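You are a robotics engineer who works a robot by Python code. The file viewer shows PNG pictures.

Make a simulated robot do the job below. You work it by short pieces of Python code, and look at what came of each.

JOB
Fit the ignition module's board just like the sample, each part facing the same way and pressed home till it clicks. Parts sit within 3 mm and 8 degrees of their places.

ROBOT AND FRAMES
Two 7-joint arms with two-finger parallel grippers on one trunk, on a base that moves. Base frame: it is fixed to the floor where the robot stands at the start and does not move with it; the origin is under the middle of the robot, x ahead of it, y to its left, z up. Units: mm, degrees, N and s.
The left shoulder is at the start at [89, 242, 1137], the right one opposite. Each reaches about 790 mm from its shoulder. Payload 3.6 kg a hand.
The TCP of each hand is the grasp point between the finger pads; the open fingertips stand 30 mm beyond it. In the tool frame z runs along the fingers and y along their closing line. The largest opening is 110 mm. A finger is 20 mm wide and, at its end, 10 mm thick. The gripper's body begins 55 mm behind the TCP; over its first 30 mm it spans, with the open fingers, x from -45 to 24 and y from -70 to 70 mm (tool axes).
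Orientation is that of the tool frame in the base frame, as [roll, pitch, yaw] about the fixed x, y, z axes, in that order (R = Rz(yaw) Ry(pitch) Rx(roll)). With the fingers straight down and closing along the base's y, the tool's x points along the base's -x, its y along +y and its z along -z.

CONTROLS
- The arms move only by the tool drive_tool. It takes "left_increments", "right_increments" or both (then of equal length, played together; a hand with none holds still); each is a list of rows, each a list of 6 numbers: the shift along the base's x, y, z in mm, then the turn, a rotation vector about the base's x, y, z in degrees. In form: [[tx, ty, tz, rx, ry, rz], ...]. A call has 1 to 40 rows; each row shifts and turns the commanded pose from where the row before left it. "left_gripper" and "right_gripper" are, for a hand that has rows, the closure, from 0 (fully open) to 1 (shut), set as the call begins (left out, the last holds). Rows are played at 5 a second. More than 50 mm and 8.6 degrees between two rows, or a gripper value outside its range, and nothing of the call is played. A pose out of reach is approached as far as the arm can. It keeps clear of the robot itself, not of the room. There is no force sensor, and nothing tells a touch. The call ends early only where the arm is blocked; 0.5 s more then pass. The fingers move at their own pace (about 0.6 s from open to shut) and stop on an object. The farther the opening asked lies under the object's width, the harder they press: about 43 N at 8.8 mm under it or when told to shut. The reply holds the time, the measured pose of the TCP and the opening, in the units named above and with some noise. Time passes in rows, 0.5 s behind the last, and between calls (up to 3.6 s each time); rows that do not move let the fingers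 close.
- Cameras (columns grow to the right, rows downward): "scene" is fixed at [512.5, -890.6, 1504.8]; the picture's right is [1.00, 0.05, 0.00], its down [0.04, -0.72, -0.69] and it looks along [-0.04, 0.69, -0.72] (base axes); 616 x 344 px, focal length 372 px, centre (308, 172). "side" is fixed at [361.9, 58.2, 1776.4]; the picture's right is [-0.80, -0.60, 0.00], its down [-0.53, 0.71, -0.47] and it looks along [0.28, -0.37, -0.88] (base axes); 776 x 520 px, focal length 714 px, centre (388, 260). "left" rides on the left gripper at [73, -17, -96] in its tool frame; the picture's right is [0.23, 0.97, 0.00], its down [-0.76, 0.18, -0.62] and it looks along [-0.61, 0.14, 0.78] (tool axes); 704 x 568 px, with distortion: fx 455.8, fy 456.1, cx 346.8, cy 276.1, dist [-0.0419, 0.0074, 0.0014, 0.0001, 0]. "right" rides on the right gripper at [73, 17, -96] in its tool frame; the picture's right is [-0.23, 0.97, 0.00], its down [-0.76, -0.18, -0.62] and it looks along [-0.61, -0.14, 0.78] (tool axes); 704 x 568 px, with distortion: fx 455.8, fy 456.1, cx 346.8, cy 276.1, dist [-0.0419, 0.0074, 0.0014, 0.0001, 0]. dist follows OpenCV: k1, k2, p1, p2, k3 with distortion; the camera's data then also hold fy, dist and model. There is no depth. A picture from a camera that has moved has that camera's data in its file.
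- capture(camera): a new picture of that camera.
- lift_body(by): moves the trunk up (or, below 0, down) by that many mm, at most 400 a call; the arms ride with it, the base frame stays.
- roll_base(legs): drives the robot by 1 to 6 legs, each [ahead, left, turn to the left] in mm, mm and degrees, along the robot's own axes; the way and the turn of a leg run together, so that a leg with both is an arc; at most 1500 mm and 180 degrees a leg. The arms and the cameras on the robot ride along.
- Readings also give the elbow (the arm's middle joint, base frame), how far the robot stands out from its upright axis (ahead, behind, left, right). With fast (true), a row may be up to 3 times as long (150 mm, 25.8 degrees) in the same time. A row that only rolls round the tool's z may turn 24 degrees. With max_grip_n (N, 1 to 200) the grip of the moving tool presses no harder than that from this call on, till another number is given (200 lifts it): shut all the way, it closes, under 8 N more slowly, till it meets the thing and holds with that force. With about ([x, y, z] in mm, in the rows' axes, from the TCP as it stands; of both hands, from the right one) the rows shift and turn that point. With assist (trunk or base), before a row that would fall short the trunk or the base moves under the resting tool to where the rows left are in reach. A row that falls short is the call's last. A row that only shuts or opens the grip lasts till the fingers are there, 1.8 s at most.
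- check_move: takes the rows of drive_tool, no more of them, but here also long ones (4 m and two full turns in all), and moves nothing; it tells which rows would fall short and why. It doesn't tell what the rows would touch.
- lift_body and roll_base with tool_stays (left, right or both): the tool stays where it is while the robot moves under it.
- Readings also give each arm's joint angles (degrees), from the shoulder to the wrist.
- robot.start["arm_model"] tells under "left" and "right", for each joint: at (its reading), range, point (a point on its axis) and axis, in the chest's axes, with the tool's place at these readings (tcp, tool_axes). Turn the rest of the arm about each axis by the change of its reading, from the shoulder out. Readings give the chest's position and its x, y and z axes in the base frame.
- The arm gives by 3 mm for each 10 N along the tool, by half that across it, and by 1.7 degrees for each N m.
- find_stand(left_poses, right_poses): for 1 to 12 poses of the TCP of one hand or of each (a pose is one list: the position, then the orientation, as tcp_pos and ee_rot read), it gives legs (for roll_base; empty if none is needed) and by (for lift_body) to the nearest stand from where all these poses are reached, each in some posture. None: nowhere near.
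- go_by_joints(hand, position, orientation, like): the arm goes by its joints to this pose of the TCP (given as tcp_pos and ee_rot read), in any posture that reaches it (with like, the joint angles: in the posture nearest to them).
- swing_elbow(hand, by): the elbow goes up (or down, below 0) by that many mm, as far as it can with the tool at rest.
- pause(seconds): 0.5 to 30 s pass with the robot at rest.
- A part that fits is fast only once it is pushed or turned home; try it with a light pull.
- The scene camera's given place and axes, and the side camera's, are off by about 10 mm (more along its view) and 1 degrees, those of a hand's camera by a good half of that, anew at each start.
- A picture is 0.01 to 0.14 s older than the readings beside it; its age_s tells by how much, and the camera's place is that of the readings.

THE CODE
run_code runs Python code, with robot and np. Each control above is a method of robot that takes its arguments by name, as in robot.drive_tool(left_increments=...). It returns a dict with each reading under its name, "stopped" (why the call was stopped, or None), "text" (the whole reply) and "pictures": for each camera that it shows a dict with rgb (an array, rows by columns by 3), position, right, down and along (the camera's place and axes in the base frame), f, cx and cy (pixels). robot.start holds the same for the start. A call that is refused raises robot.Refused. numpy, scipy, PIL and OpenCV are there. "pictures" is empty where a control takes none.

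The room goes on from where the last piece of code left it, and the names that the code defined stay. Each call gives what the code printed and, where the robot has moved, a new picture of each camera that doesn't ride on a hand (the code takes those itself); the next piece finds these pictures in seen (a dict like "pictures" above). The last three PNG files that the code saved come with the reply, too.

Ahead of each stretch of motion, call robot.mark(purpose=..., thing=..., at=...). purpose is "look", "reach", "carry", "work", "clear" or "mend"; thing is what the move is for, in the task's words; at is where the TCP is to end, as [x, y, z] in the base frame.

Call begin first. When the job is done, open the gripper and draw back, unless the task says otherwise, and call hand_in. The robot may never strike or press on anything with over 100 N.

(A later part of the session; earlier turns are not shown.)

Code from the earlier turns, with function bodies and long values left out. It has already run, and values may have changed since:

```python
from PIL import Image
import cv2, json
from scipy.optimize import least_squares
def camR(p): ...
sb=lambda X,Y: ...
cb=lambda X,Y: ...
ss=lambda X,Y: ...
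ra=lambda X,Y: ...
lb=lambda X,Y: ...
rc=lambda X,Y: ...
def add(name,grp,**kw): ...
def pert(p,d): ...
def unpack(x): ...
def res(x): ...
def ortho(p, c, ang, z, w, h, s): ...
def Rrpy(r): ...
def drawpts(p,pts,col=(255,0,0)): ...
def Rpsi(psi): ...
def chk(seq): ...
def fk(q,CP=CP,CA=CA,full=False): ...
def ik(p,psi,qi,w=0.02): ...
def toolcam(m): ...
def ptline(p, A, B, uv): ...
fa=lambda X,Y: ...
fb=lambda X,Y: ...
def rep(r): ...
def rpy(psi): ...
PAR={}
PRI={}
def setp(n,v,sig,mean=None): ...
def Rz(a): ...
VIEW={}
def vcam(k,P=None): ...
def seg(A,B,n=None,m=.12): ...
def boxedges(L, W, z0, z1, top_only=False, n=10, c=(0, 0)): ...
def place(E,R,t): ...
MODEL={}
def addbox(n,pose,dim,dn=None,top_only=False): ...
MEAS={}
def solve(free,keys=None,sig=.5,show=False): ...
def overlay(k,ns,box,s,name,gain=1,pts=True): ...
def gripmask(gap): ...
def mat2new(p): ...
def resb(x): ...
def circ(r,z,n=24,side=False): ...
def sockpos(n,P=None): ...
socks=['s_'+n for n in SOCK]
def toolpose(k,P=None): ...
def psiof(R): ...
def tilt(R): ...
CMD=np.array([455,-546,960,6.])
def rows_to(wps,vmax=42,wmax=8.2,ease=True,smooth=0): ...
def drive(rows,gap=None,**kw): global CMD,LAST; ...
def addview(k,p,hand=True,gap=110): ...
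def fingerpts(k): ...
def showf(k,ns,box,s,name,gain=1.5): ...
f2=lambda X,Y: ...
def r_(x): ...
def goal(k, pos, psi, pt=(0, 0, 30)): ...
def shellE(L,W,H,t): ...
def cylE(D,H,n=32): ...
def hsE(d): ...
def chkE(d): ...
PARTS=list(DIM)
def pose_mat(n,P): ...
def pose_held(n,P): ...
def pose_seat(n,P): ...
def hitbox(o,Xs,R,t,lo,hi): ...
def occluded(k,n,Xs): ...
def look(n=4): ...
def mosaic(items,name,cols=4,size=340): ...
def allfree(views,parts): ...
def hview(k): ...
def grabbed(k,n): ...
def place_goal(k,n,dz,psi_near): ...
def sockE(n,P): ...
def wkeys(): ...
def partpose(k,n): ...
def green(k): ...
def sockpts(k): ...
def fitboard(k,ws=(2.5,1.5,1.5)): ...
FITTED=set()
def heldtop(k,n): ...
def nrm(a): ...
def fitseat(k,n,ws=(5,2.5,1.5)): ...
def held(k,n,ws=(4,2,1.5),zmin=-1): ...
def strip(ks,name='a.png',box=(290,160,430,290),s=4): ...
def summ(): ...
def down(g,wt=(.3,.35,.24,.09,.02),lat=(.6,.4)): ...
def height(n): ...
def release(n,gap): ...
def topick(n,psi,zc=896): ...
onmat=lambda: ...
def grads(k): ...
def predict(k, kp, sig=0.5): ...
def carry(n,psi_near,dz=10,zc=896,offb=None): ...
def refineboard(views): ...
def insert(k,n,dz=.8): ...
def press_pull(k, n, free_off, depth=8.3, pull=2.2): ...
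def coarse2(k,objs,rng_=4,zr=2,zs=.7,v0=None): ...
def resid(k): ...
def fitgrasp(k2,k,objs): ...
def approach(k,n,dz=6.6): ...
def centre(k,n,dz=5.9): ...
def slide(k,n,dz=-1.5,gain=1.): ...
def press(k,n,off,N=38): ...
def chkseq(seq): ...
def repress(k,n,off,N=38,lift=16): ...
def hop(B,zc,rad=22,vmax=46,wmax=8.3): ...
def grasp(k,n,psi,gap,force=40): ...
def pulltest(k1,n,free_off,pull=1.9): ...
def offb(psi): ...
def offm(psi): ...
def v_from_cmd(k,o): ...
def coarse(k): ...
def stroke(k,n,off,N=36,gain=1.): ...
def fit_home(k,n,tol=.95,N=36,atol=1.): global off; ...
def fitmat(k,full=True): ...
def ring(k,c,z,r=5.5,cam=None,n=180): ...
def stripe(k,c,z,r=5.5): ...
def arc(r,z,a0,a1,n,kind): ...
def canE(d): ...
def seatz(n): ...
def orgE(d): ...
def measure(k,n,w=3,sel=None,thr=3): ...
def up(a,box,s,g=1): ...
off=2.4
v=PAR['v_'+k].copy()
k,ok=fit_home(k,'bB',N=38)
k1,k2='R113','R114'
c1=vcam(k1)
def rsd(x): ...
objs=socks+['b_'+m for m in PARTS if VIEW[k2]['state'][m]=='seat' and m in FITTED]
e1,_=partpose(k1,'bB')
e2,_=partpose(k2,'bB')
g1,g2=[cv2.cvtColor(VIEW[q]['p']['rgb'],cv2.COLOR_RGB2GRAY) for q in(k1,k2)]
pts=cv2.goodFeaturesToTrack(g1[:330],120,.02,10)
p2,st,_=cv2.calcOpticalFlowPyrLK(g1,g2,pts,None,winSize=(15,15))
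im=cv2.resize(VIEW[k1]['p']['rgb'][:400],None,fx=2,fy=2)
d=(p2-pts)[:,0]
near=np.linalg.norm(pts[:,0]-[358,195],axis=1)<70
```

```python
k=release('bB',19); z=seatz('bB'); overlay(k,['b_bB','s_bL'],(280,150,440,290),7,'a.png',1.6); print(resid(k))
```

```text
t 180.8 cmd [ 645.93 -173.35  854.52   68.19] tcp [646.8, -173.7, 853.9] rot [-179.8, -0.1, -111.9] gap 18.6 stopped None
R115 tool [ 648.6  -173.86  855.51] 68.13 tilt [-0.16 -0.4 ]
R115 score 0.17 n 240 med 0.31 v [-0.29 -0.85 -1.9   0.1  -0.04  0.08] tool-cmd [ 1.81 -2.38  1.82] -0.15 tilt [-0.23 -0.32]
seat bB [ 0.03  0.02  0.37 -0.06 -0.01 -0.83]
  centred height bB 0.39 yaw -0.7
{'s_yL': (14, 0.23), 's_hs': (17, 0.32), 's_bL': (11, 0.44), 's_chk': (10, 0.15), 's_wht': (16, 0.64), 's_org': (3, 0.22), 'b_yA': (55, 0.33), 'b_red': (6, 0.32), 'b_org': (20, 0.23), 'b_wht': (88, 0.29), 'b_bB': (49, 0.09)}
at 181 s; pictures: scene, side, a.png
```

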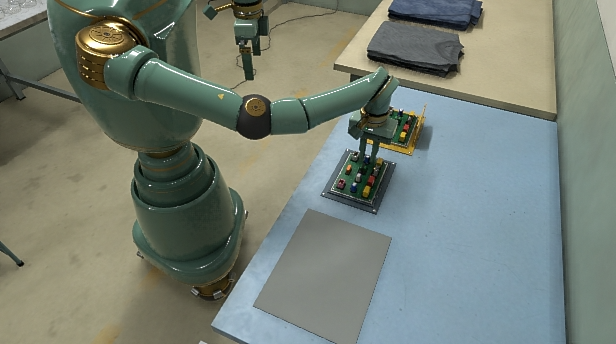

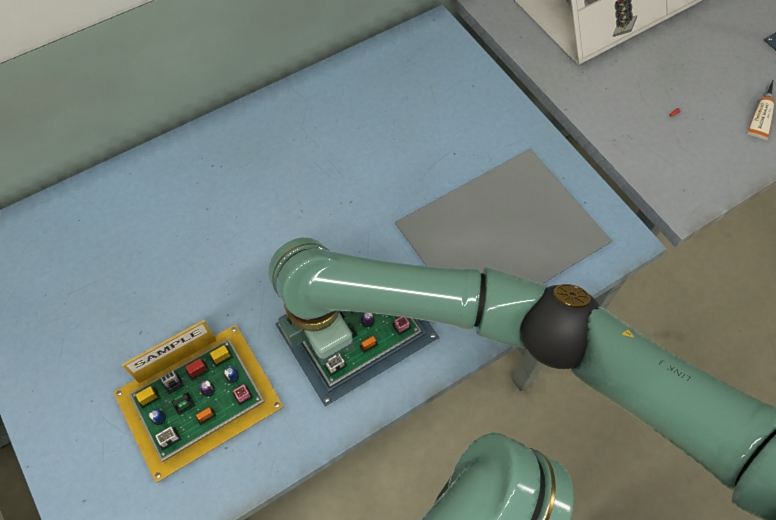

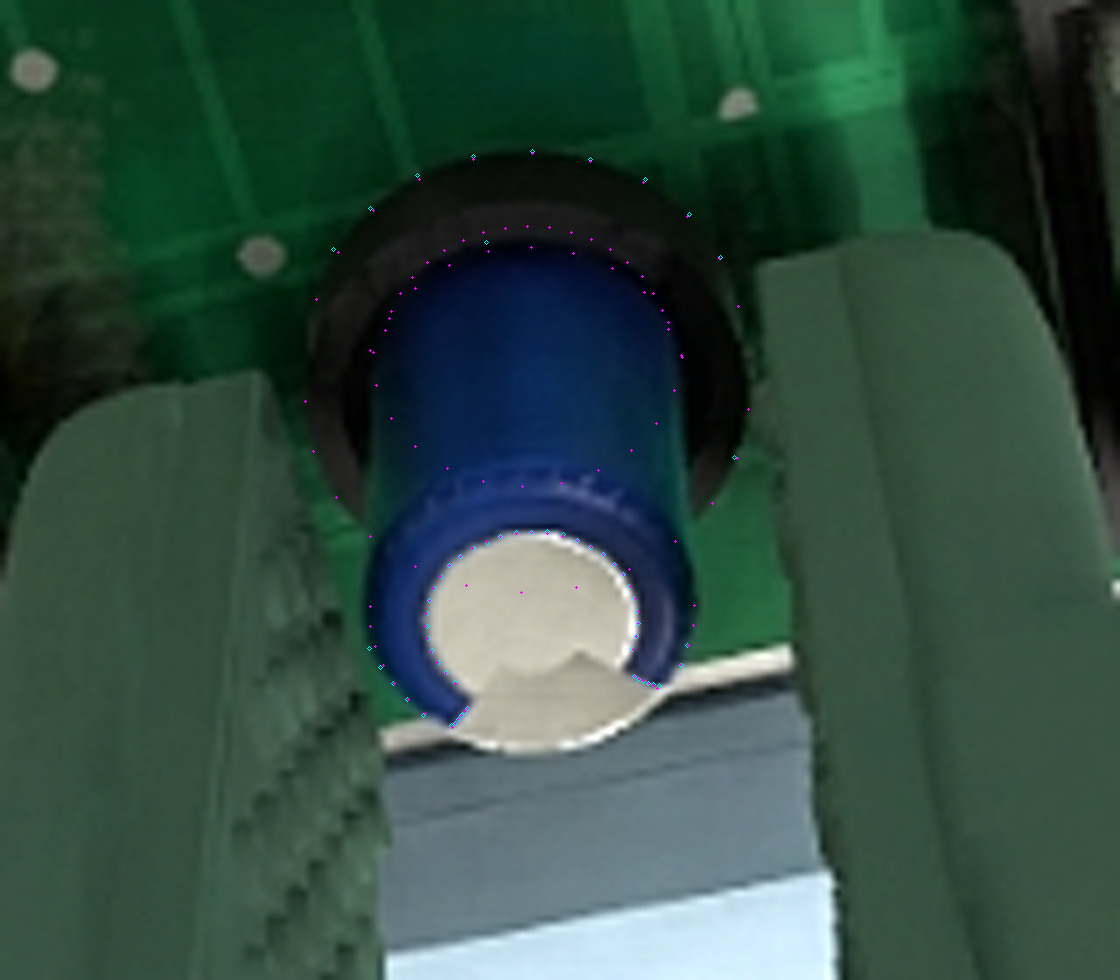

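```python
FITTED.add('bB')
END=np.array([588.,-328.,965.,CMD[3]])
robot.mark(purpose='clear',thing="the ignition module's board",at=[float(v) for v in END[:3]])
r1=[[0,0,z,0,0,0] for z in(6.,14.,14.,6.)]
d=END-(CMD+[0,0,40,0]); wx=np.array([.04,.12,.21,.25,.2,.12,.05,.01]); wz=np.array([.14,.24,.24,.18,.11,.06,.025,.005])
r2=[[float(d[0]*a),float(d[1]*a),float(d[2]*b),0.,0.,0.] for a,b in zip(wx,wz)]
c=robot.check_move(right_increments=r1+r2)['text']; print(c); assert 'every row' in c
drive(r1); drive(r2,gap=110)
k=look(); Image.fromarray(cv2.resize(VIEW[k]['p']['rgb'],None,fx=2,fy=2,interpolation=cv2.INTER_CUBIC)).save('a.png')
ims=[robot.capture(camera='side')['pictures']['side']['rgb'].astype(float) for i in range(8)]; A=np.mean(ims,0)
Image.fromarray(np.hstack([up(A,(125,330,275,465),6),up(A,(285,262,435,397),6)])).save('b.png')
```

```text
every row is in reach
t 181.8 cmd [ 645.93 -173.35  894.52   68.19] tcp [648.3, -175.3, 894.7] rot [-179.8, -0.1, -111.9] gap 18.6 stopped None
t 183.7 cmd [ 588.   -328.    965.     68.19] tcp [587.6, -329.7, 965.5] rot [-180.0, -0.1, -111.8] gap 109.8 stopped None
R116 tool [ 591.39 -330.71  966.81] 68.15 tilt [-0.08 -0.29]
at 184 s; pictures: scene, side, a.png, b.png
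```

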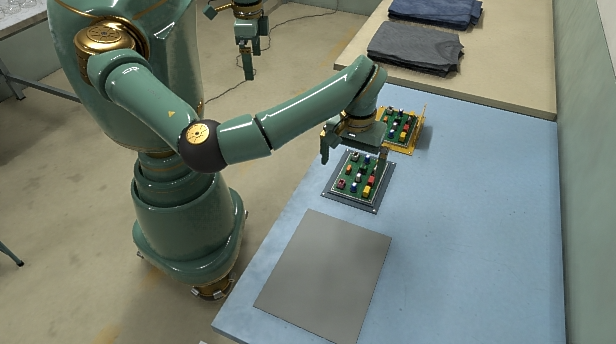

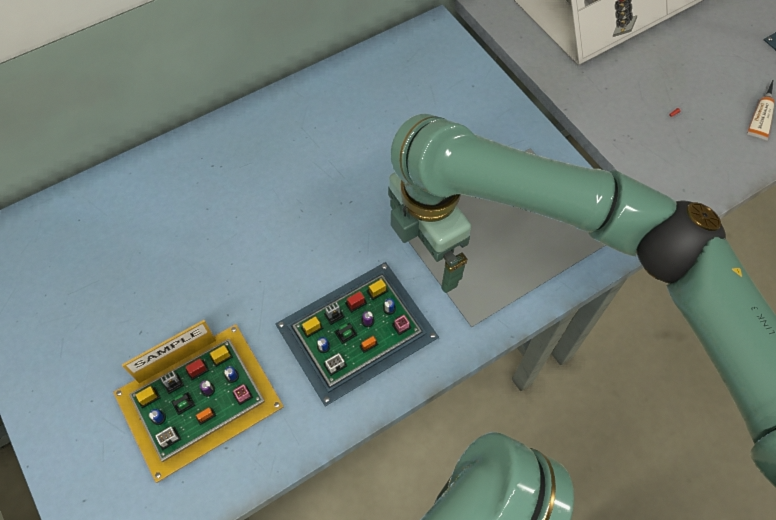

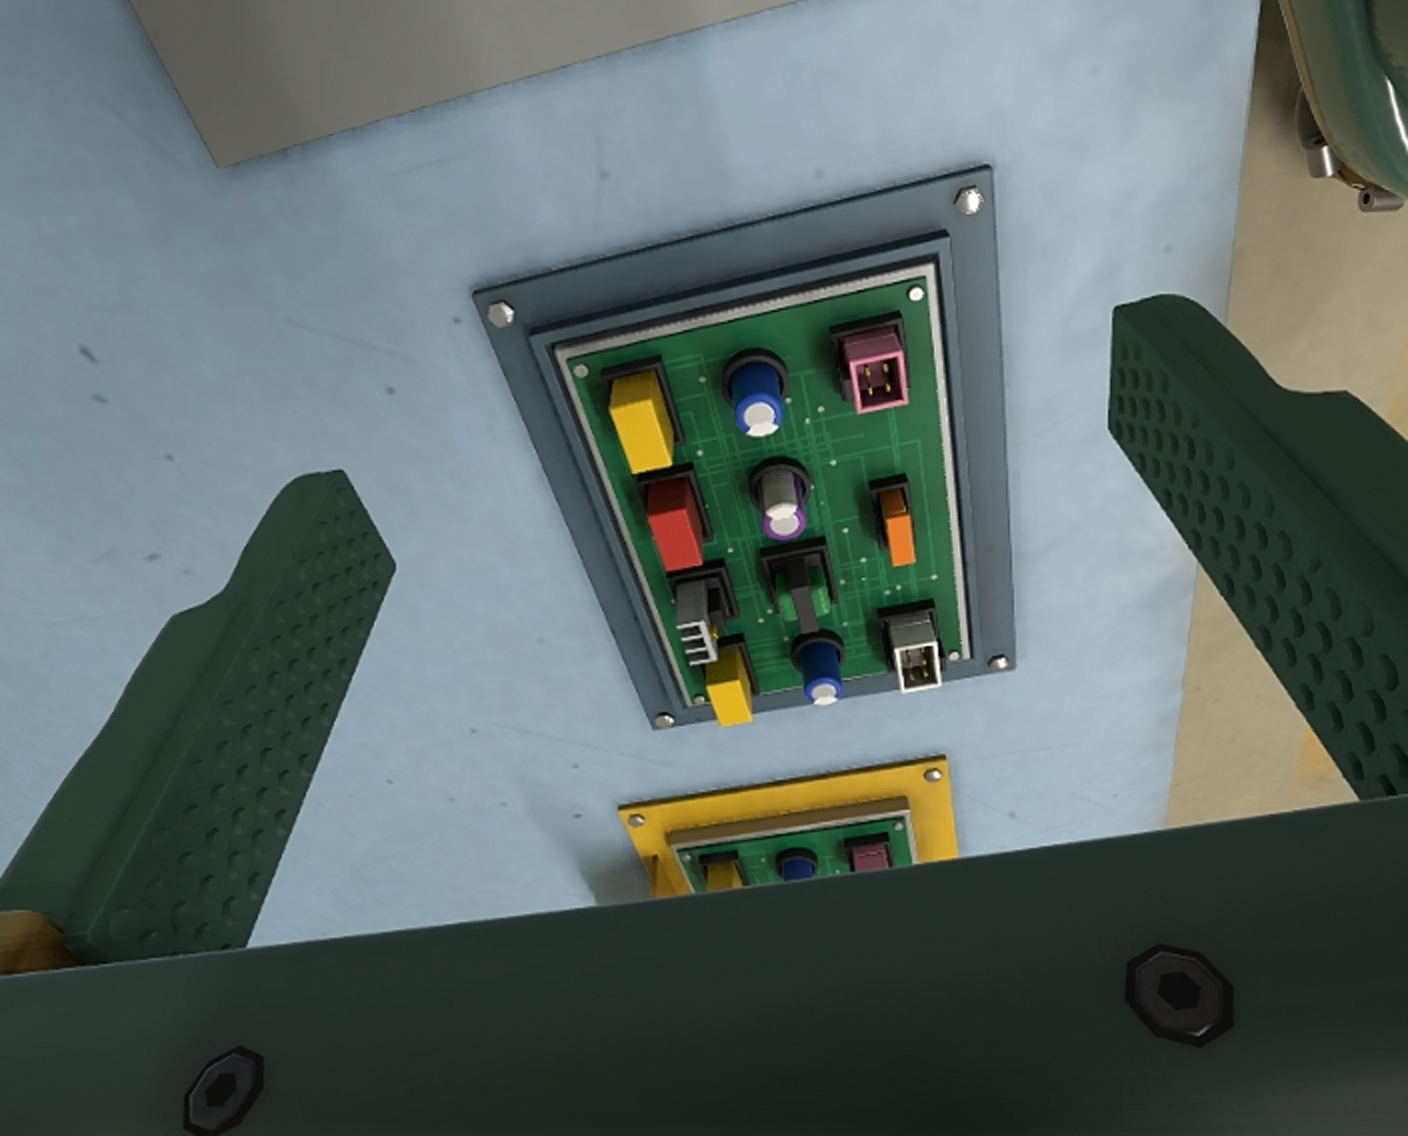

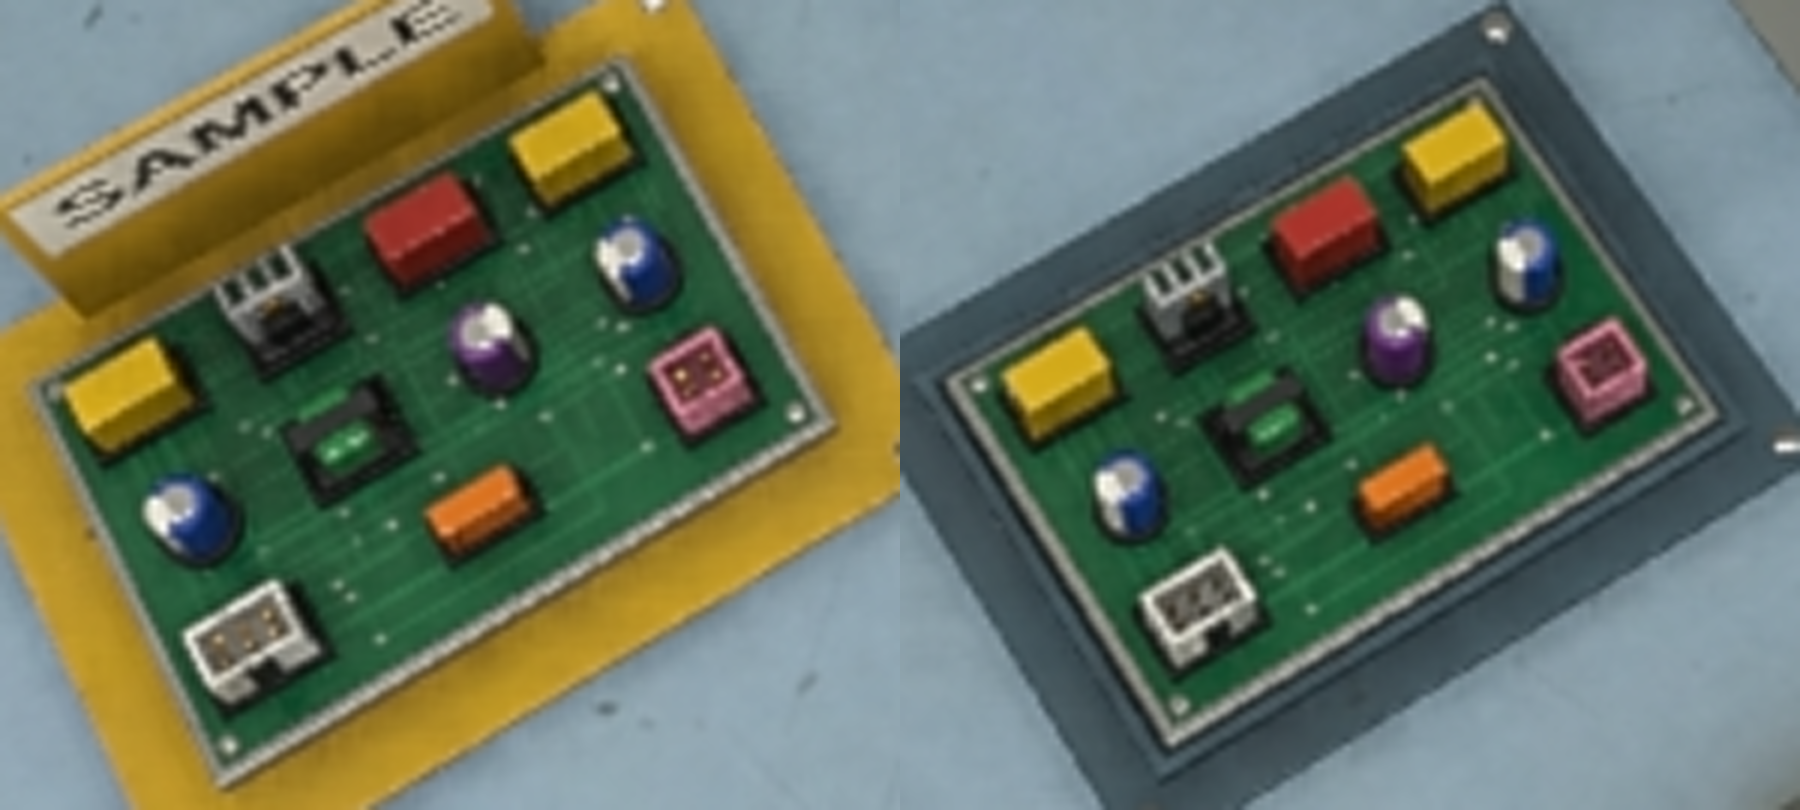

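```python
predict(k,'R115',2.); PRI['v_'+k]=(PRI['v_'+k][0],np.array([3,3,3,.5,.5,.5]))
fitboard(k,ws=(3,2,1.5)); print(resid(k))
for n in PARTS:
    keep=PAR['b_'+n].copy(); kp=PRI['b_'+n]
    setp('b_'+n,[0,0,.3,0,0,180 if n=='pur' else 0],[.3,.3,3,.3,.3,5]); E=MODEL['b_'+n][1](PAR); zz=E[:,2]-E[:,2].min()
    for w in(2,1.5):
        m=measure(k,'b_'+n,w,sel=zz>6)
        if m: solve(['b_'+n],keys=[(k,'b_'+n)],sig=.3)
    print(n,m,PAR['b_'+n])
overlay(k,['b_'+n for n in PARTS],(280,140,490,380),5,'a.png',1.3)
print(PAR['d_pnk'])
H_=np.mean([robot.capture(camera='right')['pictures']['right']['rgb'].astype(float) for i in range(6)],0)
B=np.mean([robot.capture(camera='scene')['pictures']['scene']['rgb'].astype(float) for i in range(8)],0)
Image.fromarray(np.hstack([up(H_,(410,405,460,445),16,1.6),up(H_,(410,150,460,215),16,1.4)[:640]])).save('b.png')
Image.fromarray(np.hstack([up(B,(360,95,430,160),12,1.2),up(B,(325,145,395,210),12,1.2)])).save('c.png')
```

```text
R116 score 0.1 n 782 med 0.23 v [ 0.98 -0.69 -3.85  0.23 -0.03  0.15] tool-cmd [ 0.74 -4.91  4.09] -0.18 tilt [-0.23 -0.1 ]
{'s_yL': (4, 0.24), 's_hs': (15, 0.1), 's_red': (16, 0.14), 's_yR': (27, 0.25), 's_bL': (10, 0.29), 's_chk': (9, 0.09), 's_pur': (17, 0.24), 's_bR': (15, 0.2), 's_wht': (16, 0.53), 's_org': (17, 0.07), 's_pnk': (16, 0.55), 'b_yB': (90, 0.23), 'b_yA': (75, 0.22), 'b_red': (88, 0.37), 'b_org': (40, 0.2), 'b_wht': (90, 0.29), 'b_bA': (66, 0.34), 'b_bB': (65, 0.14), 'b_pur': (106, 0.23)}
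yB 61 [ 0.04  0.11  0.8  -0.09 -0.05  0.73]
yA 59 [ 0.01 -0.06  0.38 -0.01  0.03  0.47]
red 60 [ 0.03  0.08  0.68 -0.07 -0.01  0.1 ]
org 26 [-0.02  0.22  0.67 -0.05 -0.01 -0.97]
wht 77 [ 0.    0.17  0.06 -0.06  0.1  -0.17]
pnk 94 [-0.25  0.31  1.   -0.07 -0.14  0.05]
bA 49 [ 0.04  0.19  0.68 -0.08  0.03  0.47]
bB 47 [-0.    0.02  0.29 -0.02 -0.01 -0.88]
pur 85 [  0.     0.15   0.7   -0.05  -0.02 179.44]
hs 30 [ 0.03  0.29  0.06 -0.13 -0.11 -0.01]
chk 40 [ 0.04  0.04  0.33 -0.02  0.15  2.63]
[15.83 13.82 17.74  1.34]
at 184 s; pictures: a.png, b.png, c.png
```

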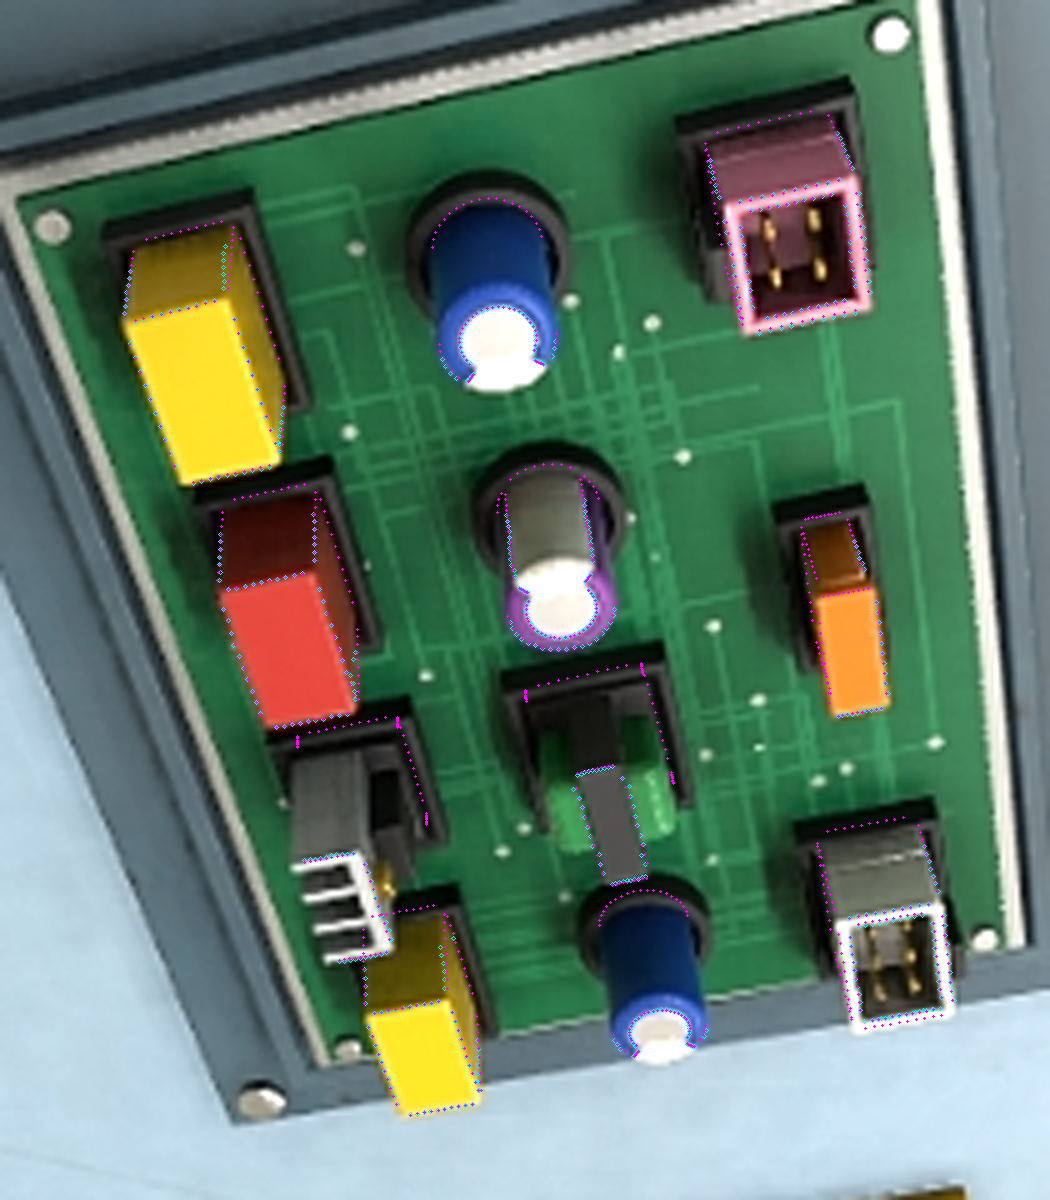

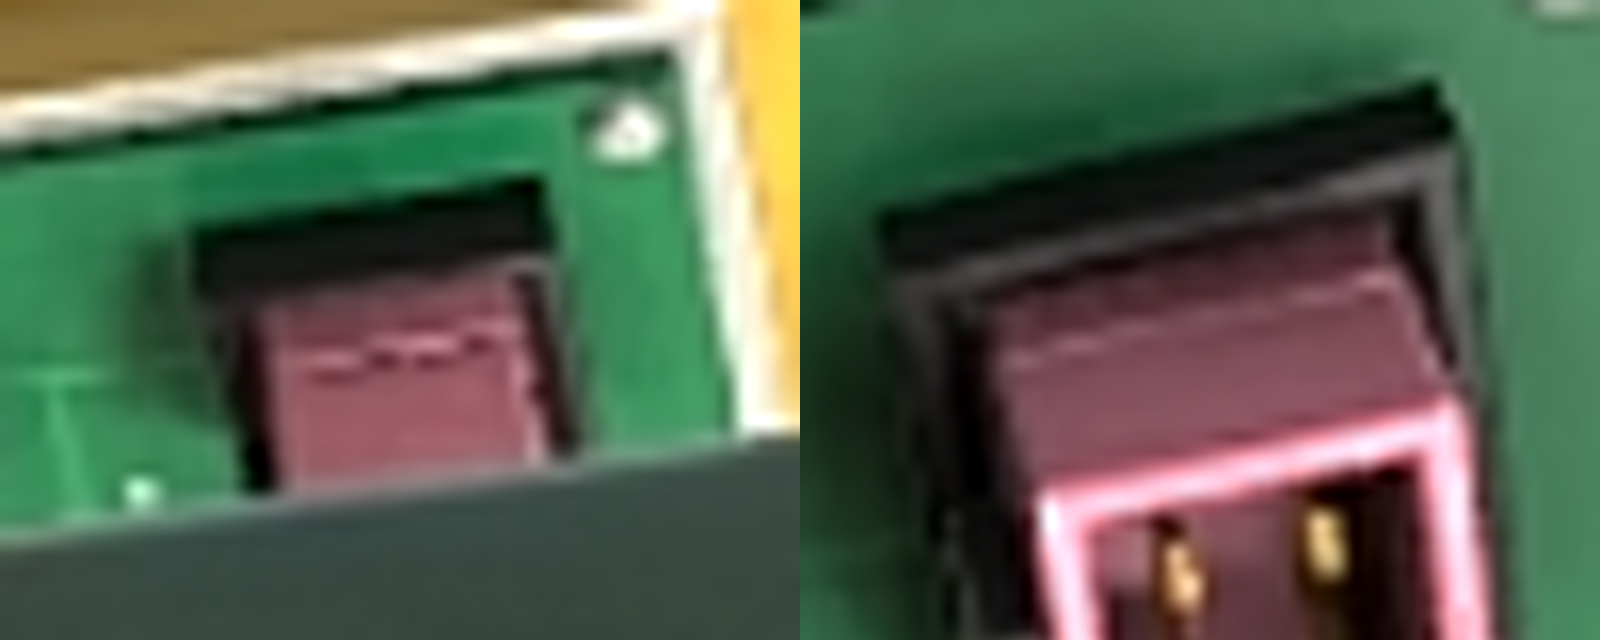

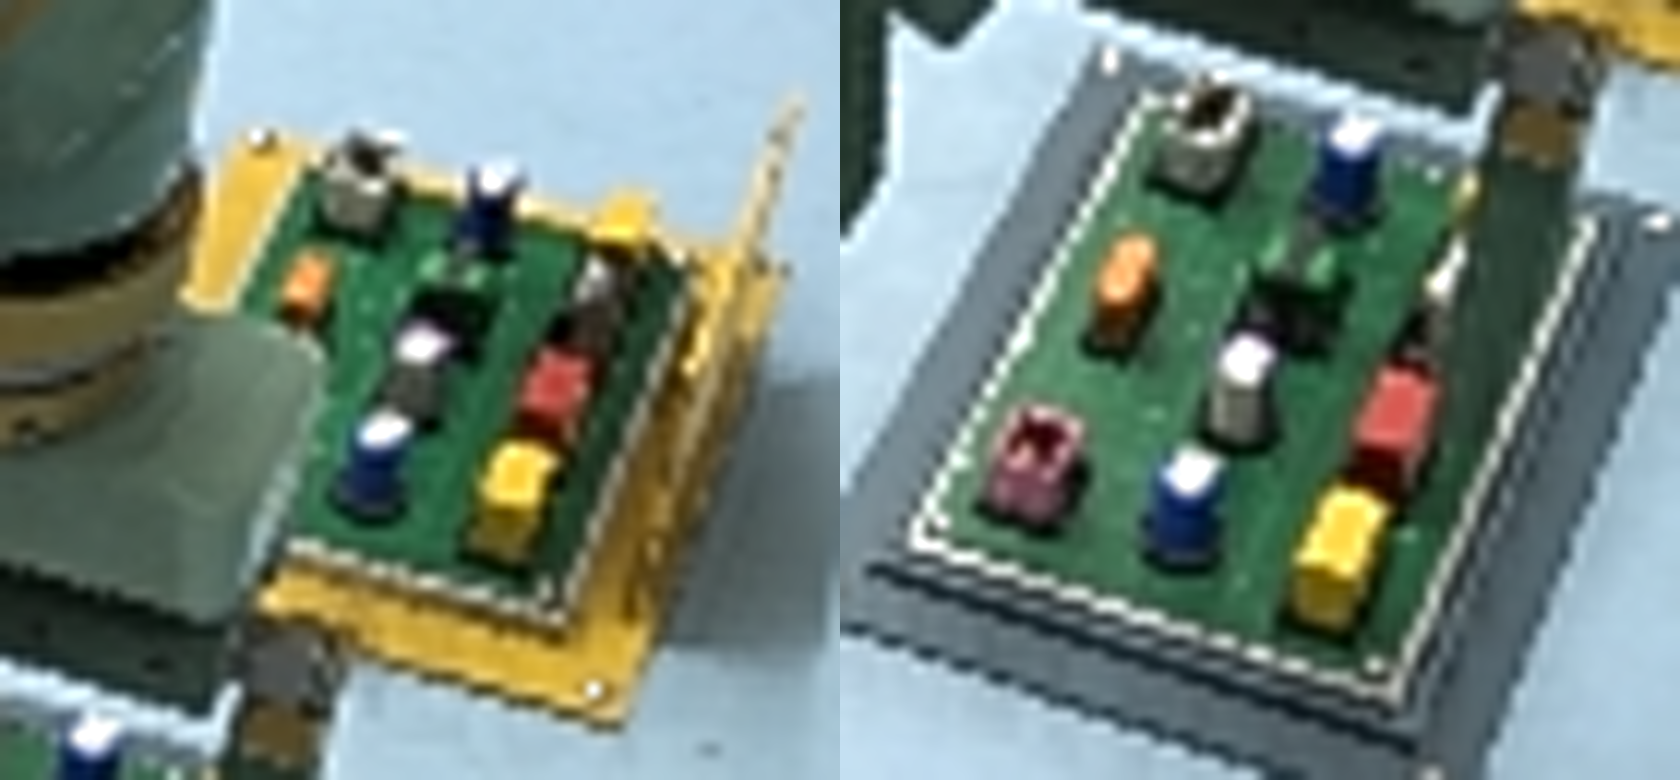

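```python
views=['R93','R94','R95','R96','R100','R101','R102','R103','R105','R106','R107','R111','R112','R113','R115','R116']
for n in PARTS:
    setp('b_'+n,[0,0,.3,0,0,180 if n=='pur' else 0],[.3,.3,3,.3,.3,5]); E=MODEL['b_'+n][1](PAR); zz=E[:,2]-E[:,2].min()
    vs=[v for v in views if VIEW[v]['state'][n]=='seat']
    for w in(2.5,1.5):
        ks=[(v,'b_'+n) for v in vs if measure(v,'b_'+n,w,sel=zz>6)>15]
        solve(['b_'+n],keys=ks,sig=.4)
    print(n,len(ks),PAR['b_'+n])
print([ (v,VIEW[v]['state']['pnk']) for v in VIEW if v.startswith('R') and 'pnk' in VIEW[v].get('state',{})][55:75])
```

```text
yB 8 [ 0.07  0.12  0.56  0.1  -0.22  1.01]
yA 16 [ 0.08  0.02  0.32  0.36 -0.28  0.99]
red 14 [ 0.21  0.06  0.4   0.04  0.24 -0.09]
org 12 [ 0.02  0.08  0.6  -0.02 -0.01 -0.43]
wht 6 [ 0.17  0.14  0.38 -0.   -0.32 -0.14]
pnk 12 [ 0.08  0.06  0.34 -0.54  0.37 -0.75]
bA 11 [ 0.02 -0.01  0.66 -0.34  0.29  1.06]
bB 2 [ 0.09  0.01  0.24 -0.03  0.02 -0.83]
pur 9 [  0.06  -0.03   0.67  -0.32   0.25 179.02]
hs 5 [-0.02  0.35  0.3  -0.16 -0.22  0.1 ]
chk 5 [ 0.37 -0.16 -1.38 -0.02  0.77 -0.04]
[('R55', 'mat'), ('R56', 'mat'), ('R57', 'mat'), ('R58', 'mat'), ('R59', 'mat'), ('R60', 'mat'), ('R61', 'mat'), ('R62', 'mat'), ('R63', 'mat'), ('R64', 'mat'), ('R65', 'mat'), ('R66', 'mat'), ('R67', 'mat'), ('R68', 'mat'), ('R69', 'mat'), ('R70', 'mat'), ('R71', 'held'), ('R72', 'held'), ('R73', 'held'), ('R74', 'held')]
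at 184 s; pictures: none, as the robot has not moved
```

Request:
hand_in()

```text
Handed in.
```

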